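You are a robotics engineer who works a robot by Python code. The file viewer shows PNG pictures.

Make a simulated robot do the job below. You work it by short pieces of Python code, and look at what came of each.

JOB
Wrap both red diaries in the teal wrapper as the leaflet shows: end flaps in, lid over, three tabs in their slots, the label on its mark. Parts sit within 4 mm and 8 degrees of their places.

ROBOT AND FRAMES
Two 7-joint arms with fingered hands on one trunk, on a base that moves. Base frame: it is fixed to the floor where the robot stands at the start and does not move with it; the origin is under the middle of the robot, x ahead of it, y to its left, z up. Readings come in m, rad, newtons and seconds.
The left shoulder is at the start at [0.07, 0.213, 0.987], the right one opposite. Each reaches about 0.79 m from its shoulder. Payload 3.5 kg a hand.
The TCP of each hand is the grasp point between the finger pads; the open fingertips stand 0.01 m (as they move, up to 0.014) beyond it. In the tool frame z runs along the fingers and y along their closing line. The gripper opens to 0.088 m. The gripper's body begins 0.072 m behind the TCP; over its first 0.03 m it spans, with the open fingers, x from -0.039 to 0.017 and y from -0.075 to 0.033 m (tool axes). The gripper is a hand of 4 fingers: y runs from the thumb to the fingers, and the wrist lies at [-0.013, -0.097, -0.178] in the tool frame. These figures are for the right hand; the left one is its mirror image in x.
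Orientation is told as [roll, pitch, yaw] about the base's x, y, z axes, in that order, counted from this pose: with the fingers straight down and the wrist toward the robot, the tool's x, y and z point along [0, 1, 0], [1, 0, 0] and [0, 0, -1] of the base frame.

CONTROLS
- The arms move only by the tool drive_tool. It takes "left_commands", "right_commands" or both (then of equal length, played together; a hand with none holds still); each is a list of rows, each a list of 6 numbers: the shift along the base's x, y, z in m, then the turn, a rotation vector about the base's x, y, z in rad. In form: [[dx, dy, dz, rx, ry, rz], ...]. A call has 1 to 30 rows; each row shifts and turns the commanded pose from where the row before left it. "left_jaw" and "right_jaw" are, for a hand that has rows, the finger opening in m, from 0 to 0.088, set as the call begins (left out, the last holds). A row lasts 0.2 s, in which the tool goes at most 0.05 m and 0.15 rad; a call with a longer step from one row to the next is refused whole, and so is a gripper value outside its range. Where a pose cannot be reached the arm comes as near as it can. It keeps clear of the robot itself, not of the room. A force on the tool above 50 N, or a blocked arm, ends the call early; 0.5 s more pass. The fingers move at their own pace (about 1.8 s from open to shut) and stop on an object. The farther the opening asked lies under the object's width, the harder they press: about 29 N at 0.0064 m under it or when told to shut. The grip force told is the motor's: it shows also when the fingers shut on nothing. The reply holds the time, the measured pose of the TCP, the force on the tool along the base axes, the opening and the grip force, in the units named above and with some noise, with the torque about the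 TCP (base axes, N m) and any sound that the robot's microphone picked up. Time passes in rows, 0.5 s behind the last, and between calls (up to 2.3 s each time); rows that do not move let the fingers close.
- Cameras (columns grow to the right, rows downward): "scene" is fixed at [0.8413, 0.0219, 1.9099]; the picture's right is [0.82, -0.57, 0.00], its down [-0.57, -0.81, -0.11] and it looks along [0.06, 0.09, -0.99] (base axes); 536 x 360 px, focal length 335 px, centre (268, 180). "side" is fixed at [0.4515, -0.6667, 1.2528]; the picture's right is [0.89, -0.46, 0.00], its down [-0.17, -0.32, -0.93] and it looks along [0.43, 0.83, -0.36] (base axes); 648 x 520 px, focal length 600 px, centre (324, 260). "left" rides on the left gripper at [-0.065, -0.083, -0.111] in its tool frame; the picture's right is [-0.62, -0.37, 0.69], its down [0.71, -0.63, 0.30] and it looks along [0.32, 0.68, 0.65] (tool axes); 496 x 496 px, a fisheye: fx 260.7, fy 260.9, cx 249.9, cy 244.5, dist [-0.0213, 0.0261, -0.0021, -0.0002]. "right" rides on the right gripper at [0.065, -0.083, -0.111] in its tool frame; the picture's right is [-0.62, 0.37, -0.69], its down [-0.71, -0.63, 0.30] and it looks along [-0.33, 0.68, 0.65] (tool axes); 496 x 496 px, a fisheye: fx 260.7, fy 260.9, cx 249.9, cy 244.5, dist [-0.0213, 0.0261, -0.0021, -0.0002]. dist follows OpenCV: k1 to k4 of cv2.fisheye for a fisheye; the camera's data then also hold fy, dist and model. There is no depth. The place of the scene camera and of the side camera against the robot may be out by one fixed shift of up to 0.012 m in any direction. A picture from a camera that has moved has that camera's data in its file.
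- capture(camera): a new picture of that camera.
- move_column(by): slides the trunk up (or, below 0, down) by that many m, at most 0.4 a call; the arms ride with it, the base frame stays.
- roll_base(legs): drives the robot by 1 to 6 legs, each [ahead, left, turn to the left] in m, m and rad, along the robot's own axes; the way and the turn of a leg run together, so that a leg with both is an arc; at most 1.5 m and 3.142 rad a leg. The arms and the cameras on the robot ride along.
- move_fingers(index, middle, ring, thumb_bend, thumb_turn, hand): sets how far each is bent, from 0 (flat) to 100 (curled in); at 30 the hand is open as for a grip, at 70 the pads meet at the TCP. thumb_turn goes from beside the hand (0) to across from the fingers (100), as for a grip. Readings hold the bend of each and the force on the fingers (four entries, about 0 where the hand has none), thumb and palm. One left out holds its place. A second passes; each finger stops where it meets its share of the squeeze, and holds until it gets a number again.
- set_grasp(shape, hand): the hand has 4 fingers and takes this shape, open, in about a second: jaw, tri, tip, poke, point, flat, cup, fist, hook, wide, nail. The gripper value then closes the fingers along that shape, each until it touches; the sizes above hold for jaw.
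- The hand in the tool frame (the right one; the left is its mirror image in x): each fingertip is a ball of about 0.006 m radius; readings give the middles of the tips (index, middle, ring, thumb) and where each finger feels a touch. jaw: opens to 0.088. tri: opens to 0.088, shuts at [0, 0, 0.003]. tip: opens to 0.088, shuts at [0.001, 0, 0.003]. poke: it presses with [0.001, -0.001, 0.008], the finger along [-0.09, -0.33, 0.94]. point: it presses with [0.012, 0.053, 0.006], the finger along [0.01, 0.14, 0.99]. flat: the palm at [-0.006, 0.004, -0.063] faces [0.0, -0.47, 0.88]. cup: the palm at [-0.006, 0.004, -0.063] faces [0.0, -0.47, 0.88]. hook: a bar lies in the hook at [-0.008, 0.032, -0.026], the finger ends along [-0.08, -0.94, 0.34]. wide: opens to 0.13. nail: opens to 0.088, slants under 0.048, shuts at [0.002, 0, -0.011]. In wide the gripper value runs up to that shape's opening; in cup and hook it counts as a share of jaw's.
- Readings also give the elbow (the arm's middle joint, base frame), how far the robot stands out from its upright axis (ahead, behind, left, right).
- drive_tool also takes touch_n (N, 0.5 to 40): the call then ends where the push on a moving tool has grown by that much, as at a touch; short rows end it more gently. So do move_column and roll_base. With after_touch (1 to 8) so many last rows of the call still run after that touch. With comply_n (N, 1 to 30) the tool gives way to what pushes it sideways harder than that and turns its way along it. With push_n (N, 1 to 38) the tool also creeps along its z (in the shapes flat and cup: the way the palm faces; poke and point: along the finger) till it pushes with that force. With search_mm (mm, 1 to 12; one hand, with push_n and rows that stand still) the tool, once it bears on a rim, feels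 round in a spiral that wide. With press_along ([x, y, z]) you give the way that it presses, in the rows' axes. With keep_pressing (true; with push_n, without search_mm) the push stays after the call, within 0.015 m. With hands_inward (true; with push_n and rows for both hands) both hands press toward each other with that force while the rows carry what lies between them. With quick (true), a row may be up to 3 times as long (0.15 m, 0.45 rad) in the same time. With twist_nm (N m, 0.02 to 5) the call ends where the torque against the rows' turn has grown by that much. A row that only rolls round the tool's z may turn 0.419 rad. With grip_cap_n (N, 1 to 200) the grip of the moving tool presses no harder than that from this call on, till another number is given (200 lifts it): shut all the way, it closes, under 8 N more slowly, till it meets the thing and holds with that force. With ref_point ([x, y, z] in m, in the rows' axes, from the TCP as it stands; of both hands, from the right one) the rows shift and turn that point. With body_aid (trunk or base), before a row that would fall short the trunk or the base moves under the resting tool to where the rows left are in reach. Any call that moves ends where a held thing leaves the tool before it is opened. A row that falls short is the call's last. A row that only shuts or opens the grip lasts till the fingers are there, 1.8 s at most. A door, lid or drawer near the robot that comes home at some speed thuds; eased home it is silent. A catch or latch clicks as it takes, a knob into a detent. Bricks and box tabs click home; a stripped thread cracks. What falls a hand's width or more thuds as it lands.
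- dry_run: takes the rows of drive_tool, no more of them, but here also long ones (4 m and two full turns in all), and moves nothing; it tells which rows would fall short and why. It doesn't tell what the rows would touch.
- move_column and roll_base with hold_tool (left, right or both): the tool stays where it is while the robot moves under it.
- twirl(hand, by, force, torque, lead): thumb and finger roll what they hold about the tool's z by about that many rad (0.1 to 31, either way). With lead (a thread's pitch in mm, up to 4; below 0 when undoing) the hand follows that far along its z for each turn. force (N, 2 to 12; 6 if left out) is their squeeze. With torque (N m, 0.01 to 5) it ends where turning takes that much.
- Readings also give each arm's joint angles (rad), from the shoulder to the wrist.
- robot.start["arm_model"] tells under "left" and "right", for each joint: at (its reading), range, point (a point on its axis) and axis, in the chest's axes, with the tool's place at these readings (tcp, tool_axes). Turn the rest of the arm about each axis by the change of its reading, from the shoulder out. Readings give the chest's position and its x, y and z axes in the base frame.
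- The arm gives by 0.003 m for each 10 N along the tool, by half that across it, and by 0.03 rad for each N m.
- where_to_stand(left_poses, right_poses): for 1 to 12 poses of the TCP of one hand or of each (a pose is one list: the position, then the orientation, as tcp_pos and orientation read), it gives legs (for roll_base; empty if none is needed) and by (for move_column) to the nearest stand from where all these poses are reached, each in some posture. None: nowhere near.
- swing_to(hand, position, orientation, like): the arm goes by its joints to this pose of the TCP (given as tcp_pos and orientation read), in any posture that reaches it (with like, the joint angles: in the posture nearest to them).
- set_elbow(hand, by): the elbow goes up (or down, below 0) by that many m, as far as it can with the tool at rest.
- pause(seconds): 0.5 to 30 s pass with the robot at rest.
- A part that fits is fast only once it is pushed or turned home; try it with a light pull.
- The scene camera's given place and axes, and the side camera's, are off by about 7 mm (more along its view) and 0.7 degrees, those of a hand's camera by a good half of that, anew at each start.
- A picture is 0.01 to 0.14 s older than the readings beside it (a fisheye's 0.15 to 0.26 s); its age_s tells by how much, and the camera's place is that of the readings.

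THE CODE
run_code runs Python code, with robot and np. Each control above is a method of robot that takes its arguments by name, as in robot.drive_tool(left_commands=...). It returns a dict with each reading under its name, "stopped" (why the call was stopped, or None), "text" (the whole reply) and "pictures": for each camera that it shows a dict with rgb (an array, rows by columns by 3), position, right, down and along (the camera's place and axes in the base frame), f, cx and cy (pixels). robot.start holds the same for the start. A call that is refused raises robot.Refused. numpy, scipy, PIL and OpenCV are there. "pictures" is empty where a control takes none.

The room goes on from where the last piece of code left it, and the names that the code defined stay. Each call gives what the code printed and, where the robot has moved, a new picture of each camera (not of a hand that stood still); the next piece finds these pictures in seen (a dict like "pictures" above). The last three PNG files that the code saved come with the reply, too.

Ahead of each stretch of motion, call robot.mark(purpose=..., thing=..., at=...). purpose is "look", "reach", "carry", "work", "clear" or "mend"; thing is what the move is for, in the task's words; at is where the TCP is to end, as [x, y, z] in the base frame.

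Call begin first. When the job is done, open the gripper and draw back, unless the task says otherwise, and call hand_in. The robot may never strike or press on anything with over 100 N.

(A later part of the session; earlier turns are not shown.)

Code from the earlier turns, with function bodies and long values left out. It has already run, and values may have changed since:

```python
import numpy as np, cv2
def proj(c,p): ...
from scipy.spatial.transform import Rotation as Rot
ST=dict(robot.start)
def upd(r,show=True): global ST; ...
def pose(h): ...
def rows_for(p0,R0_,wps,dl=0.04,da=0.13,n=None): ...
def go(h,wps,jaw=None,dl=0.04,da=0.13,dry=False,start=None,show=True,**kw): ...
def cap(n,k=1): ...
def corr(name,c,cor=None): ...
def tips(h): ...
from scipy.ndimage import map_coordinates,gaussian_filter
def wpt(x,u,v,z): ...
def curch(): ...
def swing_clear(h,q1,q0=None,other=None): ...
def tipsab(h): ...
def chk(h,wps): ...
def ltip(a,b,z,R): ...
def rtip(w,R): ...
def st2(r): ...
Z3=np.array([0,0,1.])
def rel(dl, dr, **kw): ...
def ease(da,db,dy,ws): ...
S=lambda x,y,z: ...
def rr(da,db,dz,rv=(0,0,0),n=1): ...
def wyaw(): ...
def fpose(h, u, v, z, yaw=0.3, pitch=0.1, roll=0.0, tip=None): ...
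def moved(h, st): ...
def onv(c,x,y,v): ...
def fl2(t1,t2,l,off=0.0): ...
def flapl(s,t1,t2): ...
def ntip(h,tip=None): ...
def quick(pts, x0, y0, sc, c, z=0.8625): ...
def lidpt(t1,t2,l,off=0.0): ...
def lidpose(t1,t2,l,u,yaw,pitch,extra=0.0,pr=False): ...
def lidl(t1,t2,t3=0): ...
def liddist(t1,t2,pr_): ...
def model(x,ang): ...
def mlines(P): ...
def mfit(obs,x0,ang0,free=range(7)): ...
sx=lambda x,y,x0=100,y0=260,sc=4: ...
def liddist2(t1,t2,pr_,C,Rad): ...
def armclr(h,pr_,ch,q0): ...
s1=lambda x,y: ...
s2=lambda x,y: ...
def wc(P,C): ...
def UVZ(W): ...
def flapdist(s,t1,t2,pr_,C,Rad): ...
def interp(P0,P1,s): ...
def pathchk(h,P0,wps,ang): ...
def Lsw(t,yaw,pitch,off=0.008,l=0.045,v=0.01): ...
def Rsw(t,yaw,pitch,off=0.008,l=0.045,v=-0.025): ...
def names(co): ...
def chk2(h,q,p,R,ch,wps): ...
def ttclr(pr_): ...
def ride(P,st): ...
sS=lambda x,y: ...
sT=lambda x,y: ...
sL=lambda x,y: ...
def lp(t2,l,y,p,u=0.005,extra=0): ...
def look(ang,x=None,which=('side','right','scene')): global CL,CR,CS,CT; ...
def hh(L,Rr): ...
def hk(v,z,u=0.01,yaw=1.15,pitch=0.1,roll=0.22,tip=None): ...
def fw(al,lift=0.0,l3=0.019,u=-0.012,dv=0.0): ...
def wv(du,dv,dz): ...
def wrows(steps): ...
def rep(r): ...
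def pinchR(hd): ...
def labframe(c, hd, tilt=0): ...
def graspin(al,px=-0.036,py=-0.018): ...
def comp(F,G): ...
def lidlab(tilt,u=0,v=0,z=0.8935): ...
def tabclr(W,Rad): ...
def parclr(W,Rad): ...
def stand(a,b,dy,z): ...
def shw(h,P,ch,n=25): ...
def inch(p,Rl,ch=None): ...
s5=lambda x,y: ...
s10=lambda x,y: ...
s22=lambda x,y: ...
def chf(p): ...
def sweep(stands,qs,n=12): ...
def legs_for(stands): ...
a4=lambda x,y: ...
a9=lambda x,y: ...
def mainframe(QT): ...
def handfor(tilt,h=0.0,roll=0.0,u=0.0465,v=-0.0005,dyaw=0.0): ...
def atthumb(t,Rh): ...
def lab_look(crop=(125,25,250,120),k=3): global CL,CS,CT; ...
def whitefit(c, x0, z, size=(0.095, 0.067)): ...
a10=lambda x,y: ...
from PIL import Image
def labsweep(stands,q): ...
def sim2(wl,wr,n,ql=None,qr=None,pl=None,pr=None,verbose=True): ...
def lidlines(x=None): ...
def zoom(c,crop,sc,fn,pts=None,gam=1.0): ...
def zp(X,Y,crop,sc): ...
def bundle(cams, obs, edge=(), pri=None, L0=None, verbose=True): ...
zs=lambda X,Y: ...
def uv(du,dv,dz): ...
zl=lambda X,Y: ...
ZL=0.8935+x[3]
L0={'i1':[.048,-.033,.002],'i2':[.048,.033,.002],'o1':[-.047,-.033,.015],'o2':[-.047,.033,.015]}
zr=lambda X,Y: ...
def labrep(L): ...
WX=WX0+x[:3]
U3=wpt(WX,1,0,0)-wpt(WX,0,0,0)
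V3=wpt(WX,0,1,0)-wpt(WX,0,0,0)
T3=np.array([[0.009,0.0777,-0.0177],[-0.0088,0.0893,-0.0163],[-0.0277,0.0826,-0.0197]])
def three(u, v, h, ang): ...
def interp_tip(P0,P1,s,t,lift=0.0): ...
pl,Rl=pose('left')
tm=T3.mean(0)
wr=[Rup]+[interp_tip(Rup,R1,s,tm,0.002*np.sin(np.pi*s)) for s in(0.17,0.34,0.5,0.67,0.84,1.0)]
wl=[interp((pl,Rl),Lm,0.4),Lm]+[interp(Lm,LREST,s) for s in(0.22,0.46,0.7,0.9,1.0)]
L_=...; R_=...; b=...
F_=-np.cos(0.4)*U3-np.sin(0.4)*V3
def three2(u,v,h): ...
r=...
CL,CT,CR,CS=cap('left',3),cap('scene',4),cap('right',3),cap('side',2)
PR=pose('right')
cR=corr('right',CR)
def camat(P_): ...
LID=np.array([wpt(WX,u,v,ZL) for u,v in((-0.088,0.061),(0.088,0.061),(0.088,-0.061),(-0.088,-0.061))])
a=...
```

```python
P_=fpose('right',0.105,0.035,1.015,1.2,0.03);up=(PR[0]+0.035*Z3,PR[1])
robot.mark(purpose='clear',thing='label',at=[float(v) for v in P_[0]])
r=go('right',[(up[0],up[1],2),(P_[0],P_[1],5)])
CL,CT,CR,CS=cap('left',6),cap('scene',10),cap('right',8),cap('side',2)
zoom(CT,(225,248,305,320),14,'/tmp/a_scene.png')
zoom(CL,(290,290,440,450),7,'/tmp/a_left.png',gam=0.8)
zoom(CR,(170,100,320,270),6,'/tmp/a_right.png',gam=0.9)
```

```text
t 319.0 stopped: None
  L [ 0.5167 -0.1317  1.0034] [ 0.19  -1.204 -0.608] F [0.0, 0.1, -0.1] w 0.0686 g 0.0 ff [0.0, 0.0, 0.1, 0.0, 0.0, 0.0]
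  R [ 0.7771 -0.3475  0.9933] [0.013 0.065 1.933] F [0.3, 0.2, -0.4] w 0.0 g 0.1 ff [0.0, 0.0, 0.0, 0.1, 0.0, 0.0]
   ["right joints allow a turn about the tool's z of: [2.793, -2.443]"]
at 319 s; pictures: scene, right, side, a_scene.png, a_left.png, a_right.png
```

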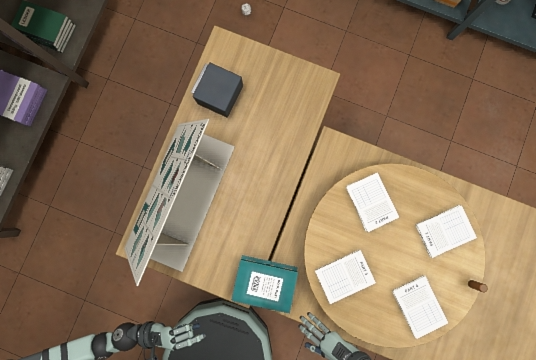

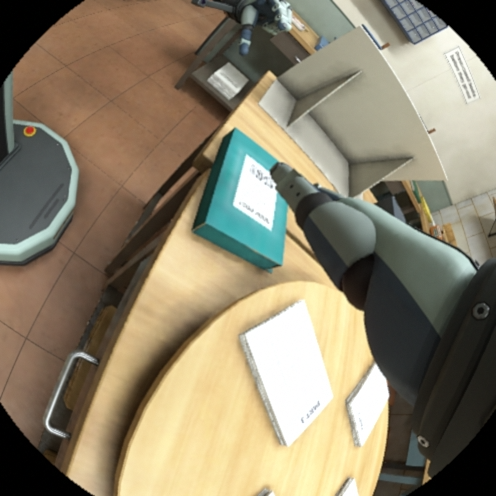

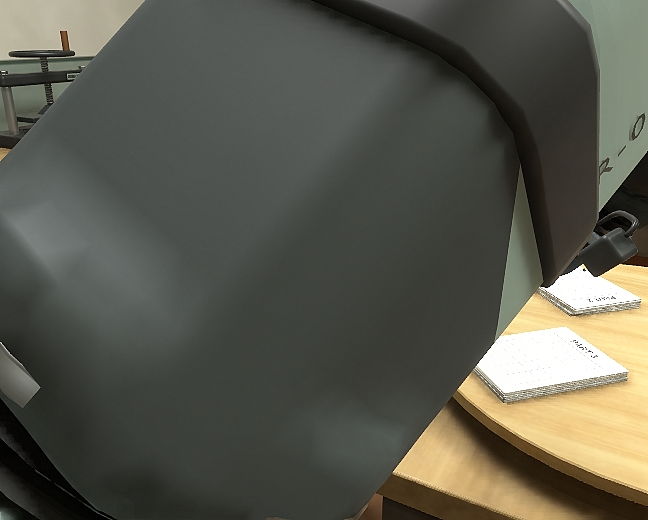

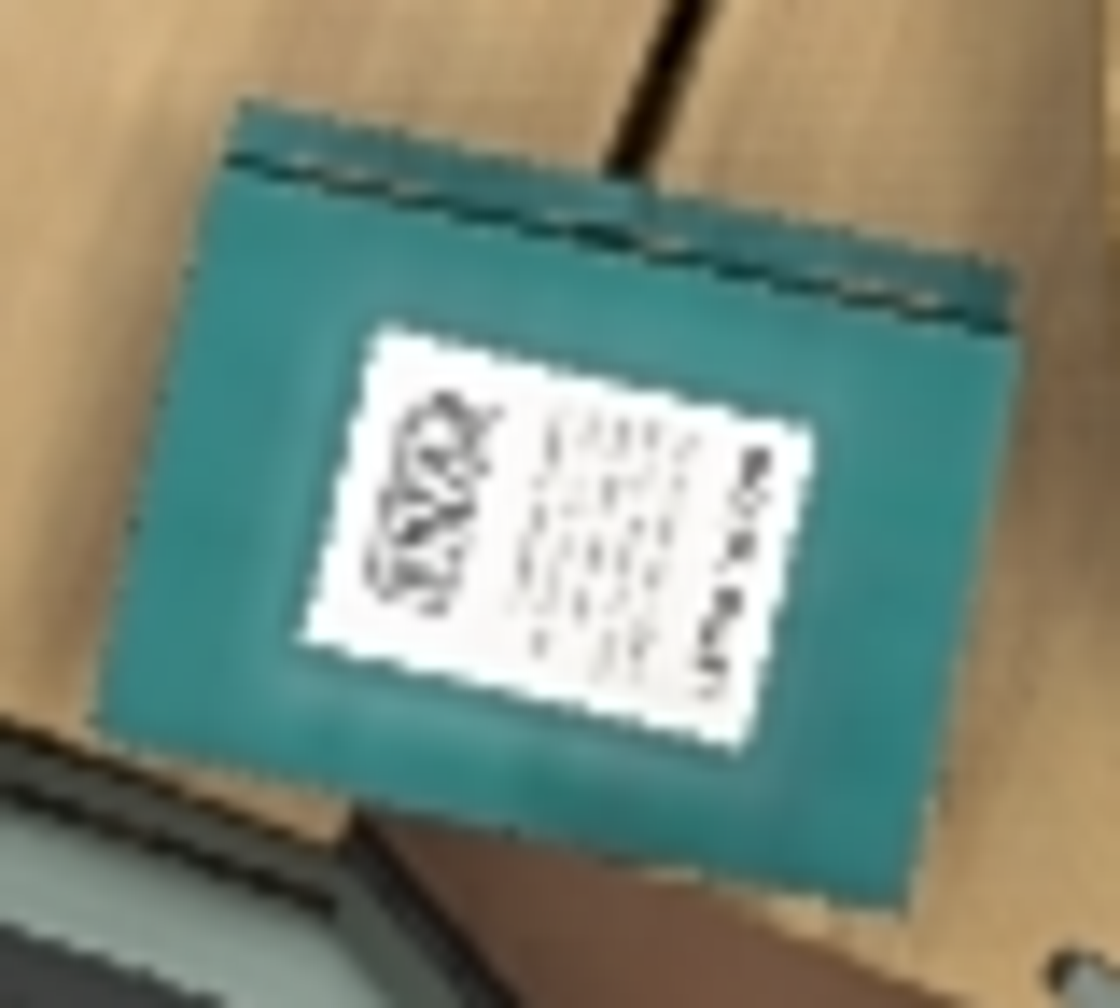

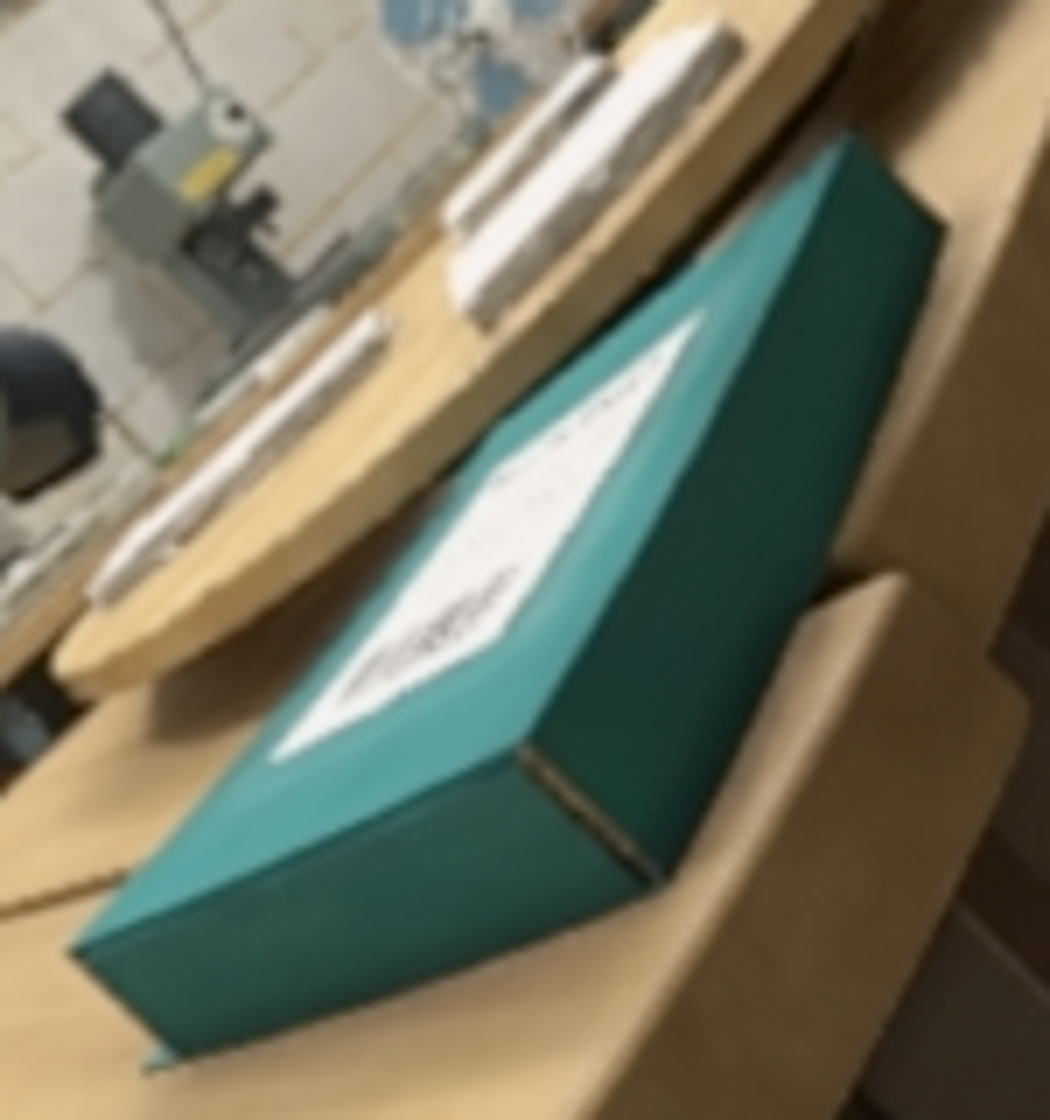

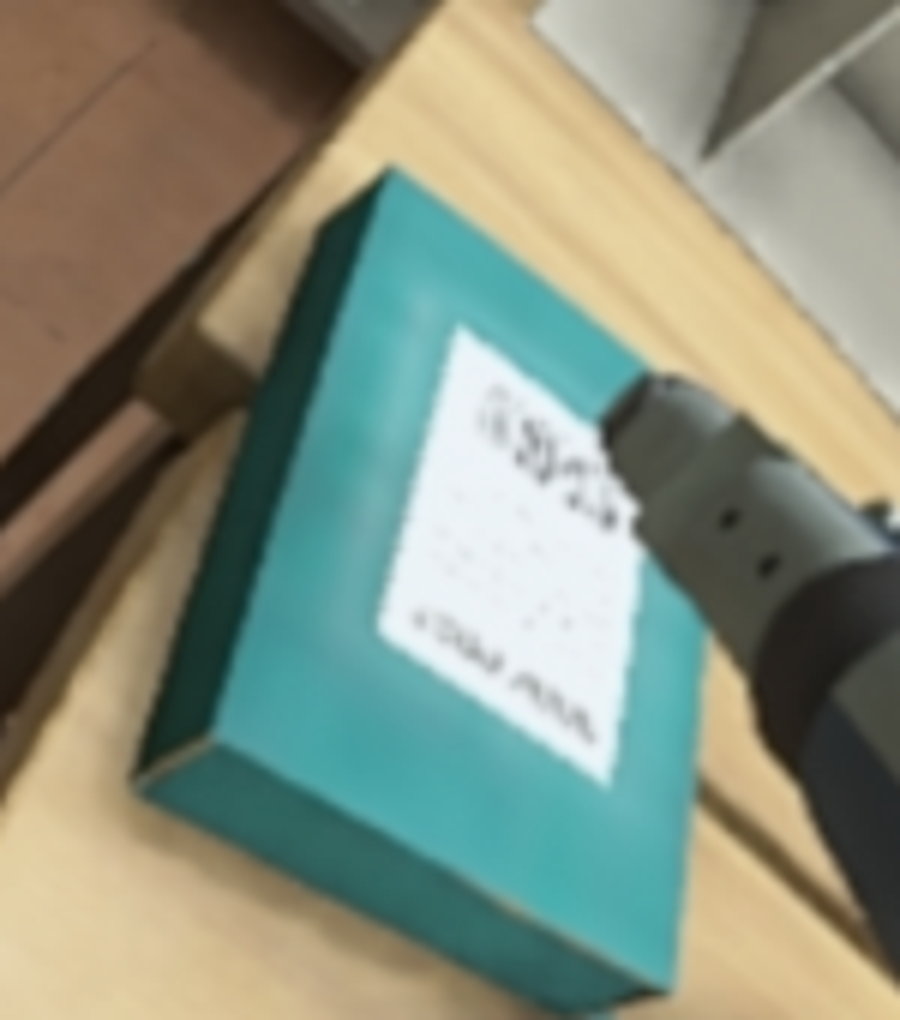

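```python
zr=lambda X,Y:zp(X,Y,(170,100),6);zl=lambda X,Y:zp(X,Y,(290,290),7)
obs=[('right','NL',zr(393,163)),('right','NR',zr(216,740)),('right','FR',zr(673,990)),('right','i2',zr(376,632)),('right','i1',zr(610,787)),('right','o2',zr(458,322)),
('left','NR',zl(850,132)),('left','NL',zl(524,741)),('left','FL',zl(68,947)),('left','i2',zl(708,310)),('left','i1',zl(497,467)),('left','o2',zl(500,635)),('left','o1',zl(268,765)),
('scene','FL',zs(222,163)),('scene','FR',zs(1022,340)),('scene','NR',zs(905,913)),('scene','NL',zs(90,728)),('scene','i1',zs(818,430)),('scene','o1',zs(376,328)),('scene','i2',zs(742,752)),('scene','o2',zs(298,640))]
edge=[('right',('NL','FL'),zr(645,370)),('right',('FL','FR'),zr(707,640))]
WX0=WX.copy()
L,x,(P,C)=bundle({'right':CR,'left':CL,'scene':CT},obs,edge,L0=L0)
labrep(L);print('centre',(sum(L.values())/4*1000).round(1))
X=WX0+x[:3];z=0.8935+x[3]
us=np.arange(-0.09,0.0901,0.00025);vs=np.arange(-0.064,0.0641,0.00025)
o_=wpt(X,0,0,z);eu=wpt(X,1,0,z)-o_;ev=wpt(X,0,1,z)-o_
G=o_+us[None,:,None]*eu+vs[:,None,None]*ev;ims=[]
for n_ in('scene','right'):
    q=proj(C[n_],G.reshape(-1,3));im=np.stack([map_coordinates(C[n_]['rgb'][...,k].astype(float),[q[:,1],q[:,0]],order=1).reshape(G.shape[:2]) for k in range(3)],-1);ims.append(im)
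    rat=im[...,0]/im[...,1]
    pu=rat[(np.abs(vs)<0.025)&(vs>0)].mean(0);pv=rat[:,(us>-0.01)&(us<0.04)].mean(1)
    print(n_,'u-',[(round(u*1000),round(float(np.interp(u,us,pu)),3)) for u in np.arange(-0.068,-0.049,0.002)])
    print(n_,'u+',[(round(u*1000),round(float(np.interp(u,us,pu)),3)) for u in np.arange(0.068,0.049,-0.002)])
    print(n_,'v-',[(round(u*1000),round(float(np.interp(u,vs,pv)),3)) for u in np.arange(-0.054,-0.035,0.002)])
    print(n_,'v+',[(round(u*1000),round(float(np.interp(u,vs,pv)),3)) for u in np.arange(0.054,0.035,-0.002)])
R_=np.concatenate([np.clip((im[...,0]/im[...,1]-np.percentile(im[...,0]/im[...,1],10))/0.16,0,1)*255 for im in ims],1)
Image.fromarray(np.concatenate([np.concatenate(ims,1),np.repeat(R_[...,None],3,2)],0).astype(np.uint8)).save('/tmp/a_rect.png')
```

```text
cost 5.8 lid [ 0.   0.4 -1.9 -2.1 -0.3 -0.8]
right [ 0.1  0.5 -0.4 -2.2  0.8  2.1]
left [-1.8 -1.3  0.5 -0.6 -0.5  2.1]
scene [ 0.1  0.1  0.3 -0.   0.  -1.6]
i1 [ 48.9 -33.1   1.8] +- [0.8 0.8 0.8] start [ 48. -33.   2.]
i2 [47.2 34.   1.1] +- [0.8 0.7 0.8] start [48. 33.  2.]
o1 [-47.4 -34.    1.4] +- [1.  1.1 0.9] start [-47. -33.  15.]
o2 [-49.5  32.1   1.4] +- [0.8 0.7 0.7] start [-47.  33.  15.]
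[ 0.   0.8  0.2 -0.5 -0.1  1.  -0.3 -0.3  0.3  0.  -0.  -0.1  0.5  0.4 -0.5 -0.7 -0.4  0.7  0.1 -0.4  0.2  0.2  0.1 -0.1 -0.   0.  -0.3 -0.1 -0.1  0.2 -0.4
  0.2  0.6  0.7 -0.   0.3  0.   0.   0.2 -0.9  0.  -0.3 -1.   0.6]
free edge [48.   0.4  1.5] held edge [-48.4  -1.    1.4] yaw long 0.8 yaw free 1.5 yaw held 1.8
width 0.0672 0.0662 len 0.0963 0.0966
centre [-0.2 -0.3  1.4]
scene u- [(-68, 0.424), (-66, 0.433), (-64, 0.449), (-62, 0.468), (-60, 0.486), (-58, 0.503), (-56, 0.518), (-54, 0.531), (-52, 0.573), (-50, 0.695)]
scene u+ [(68, 0.418), (66, 0.43), (64, 0.445), (62, 0.458), (60, 0.47), (58, 0.487), (56, 0.51), (54, 0.54), (52, 0.602), (50, 0.732)]
scene v- [(-54, 0.445), (-52, 0.444), (-50, 0.456), (-48, 0.472), (-46, 0.487), (-44, 0.501), (-42, 0.519), (-40, 0.541), (-38, 0.575), (-36, 0.655)]
scene v+ [(54, 0.427), (52, 0.421), (50, 0.439), (48, 0.476), (46, 0.519), (44, 0.559), (42, 0.589), (40, 0.606), (38, 0.638), (36, 0.738)]
right u- [(-68, 0.447), (-66, 0.461), (-64, 0.479), (-62, 0.496), (-60, 0.51), (-58, 0.52), (-56, 0.533), (-54, 0.577), (-52, 0.681), (-50, 0.803)]
right u+ [(68, 0.417), (66, 0.428), (64, 0.444), (62, 0.461), (60, 0.477), (58, 0.493), (56, 0.507), (54, 0.519), (52, 0.53), (50, 0.561)]
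right v- [(-54, 0.453), (-52, 0.463), (-50, 0.479), (-48, 0.495), (-46, 0.509), (-44, 0.523), (-42, 0.537), (-40, 0.554), (-38, 0.61), (-36, 0.742)]
right v+ [(54, 0.422), (52, 0.41), (50, 0.418), (48, 0.452), (46, 0.498), (44, 0.547), (42, 0.585), (40, 0.596), (38, 0.583), (36, 0.581)]
at 319 s; pictures: a_rect.png
```

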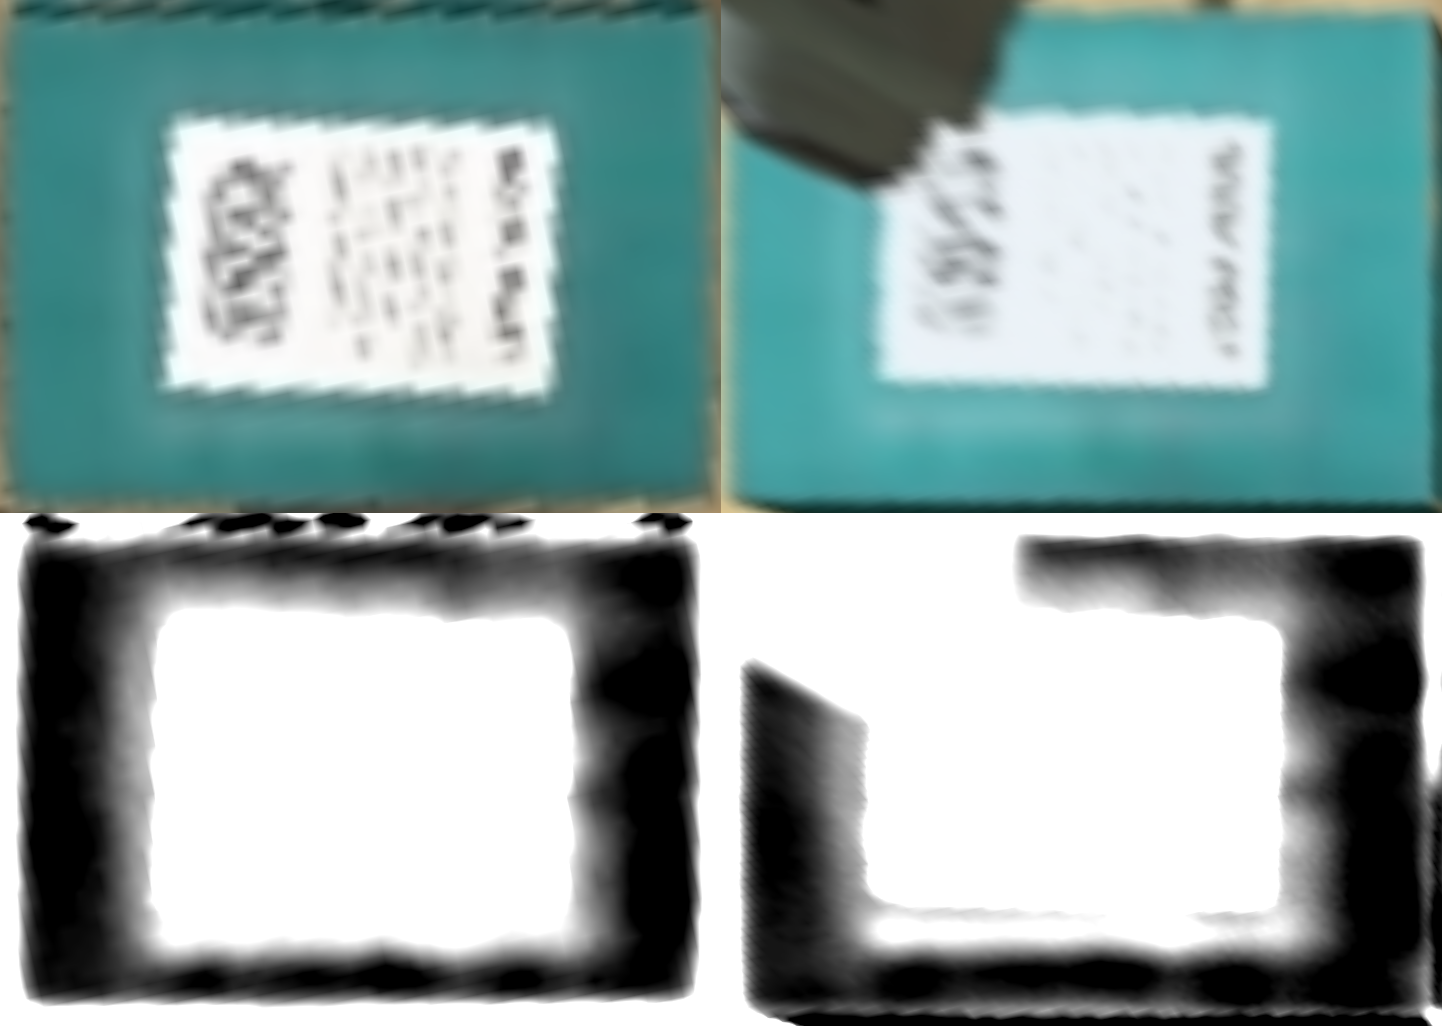

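```python
a=robot.start['pictures']['scene']['rgb'];b=CT['rgb']
d=np.clip(np.abs(a.astype(int)-b.astype(int)).max(2)*3,0,255).astype(np.uint8)
Image.fromarray(np.concatenate([np.concatenate([a,b],1),np.concatenate([np.repeat(d[...,None],3,2),(a//2+b//2)],1)],0)).resize((1608,1080)).save('/tmp/a_diff.png')
```

```text
at 319 s; pictures: a_diff.png
```

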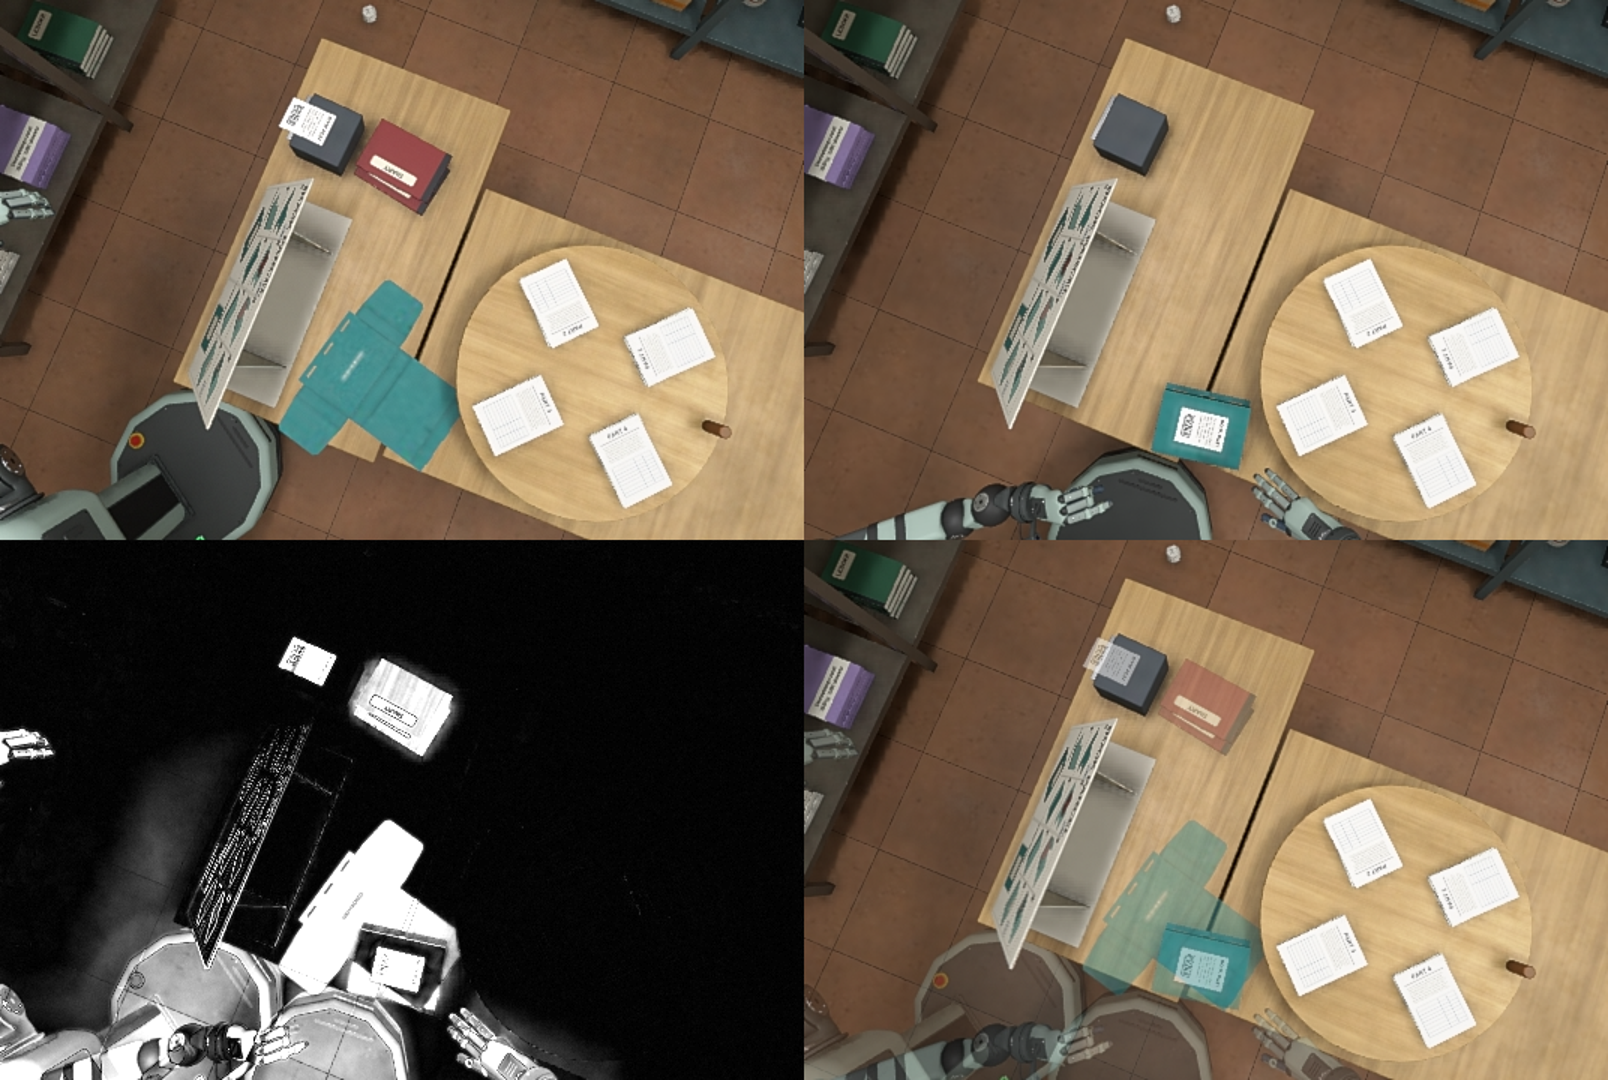

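```python
from scipy.optimize import minimize
ga,gb=[gaussian_filter(i.astype(float).mean(2),0.7) for i in(a,b)]
for nm,(x0,y0,x1,y1) in {'leaflet far':(172,122,207,160),'leaflet near':(132,215,158,255),'foot':(205,138,238,180),'dispenser':(215,80,245,120),'turntable':(315,170,480,300)}.items():
    Y,X_=np.mgrid[y0:y1,x0:x1]
    s=minimize(lambda d:np.mean((map_coordinates(gb,[Y+d[1],X_+d[0]],order=1)-ga[Y,X_])**2),[0.1,0.1],method='Nelder-Mead',options=dict(initial_simplex=[[0,0],[.7,0],[0,.7]]))
    print(nm,s.x.round(2),'px  ~',round(np.linalg.norm(s.x)*3,1),'mm')
```

```text
leaflet far [-0.17 -0.14] px  ~ 0.6 mm
leaflet near [-0.83 -0.08] px  ~ 2.5 mm
foot [-0.18  0.09] px  ~ 0.6 mm
dispenser [-1.54 -0.75] px  ~ 5.1 mm
turntable [ 0. -0.] px  ~ 0.0 mm
at 319 s; pictures: none, as the robot has not moved
```

Request:
hand_in()

```text
Handed in.
```

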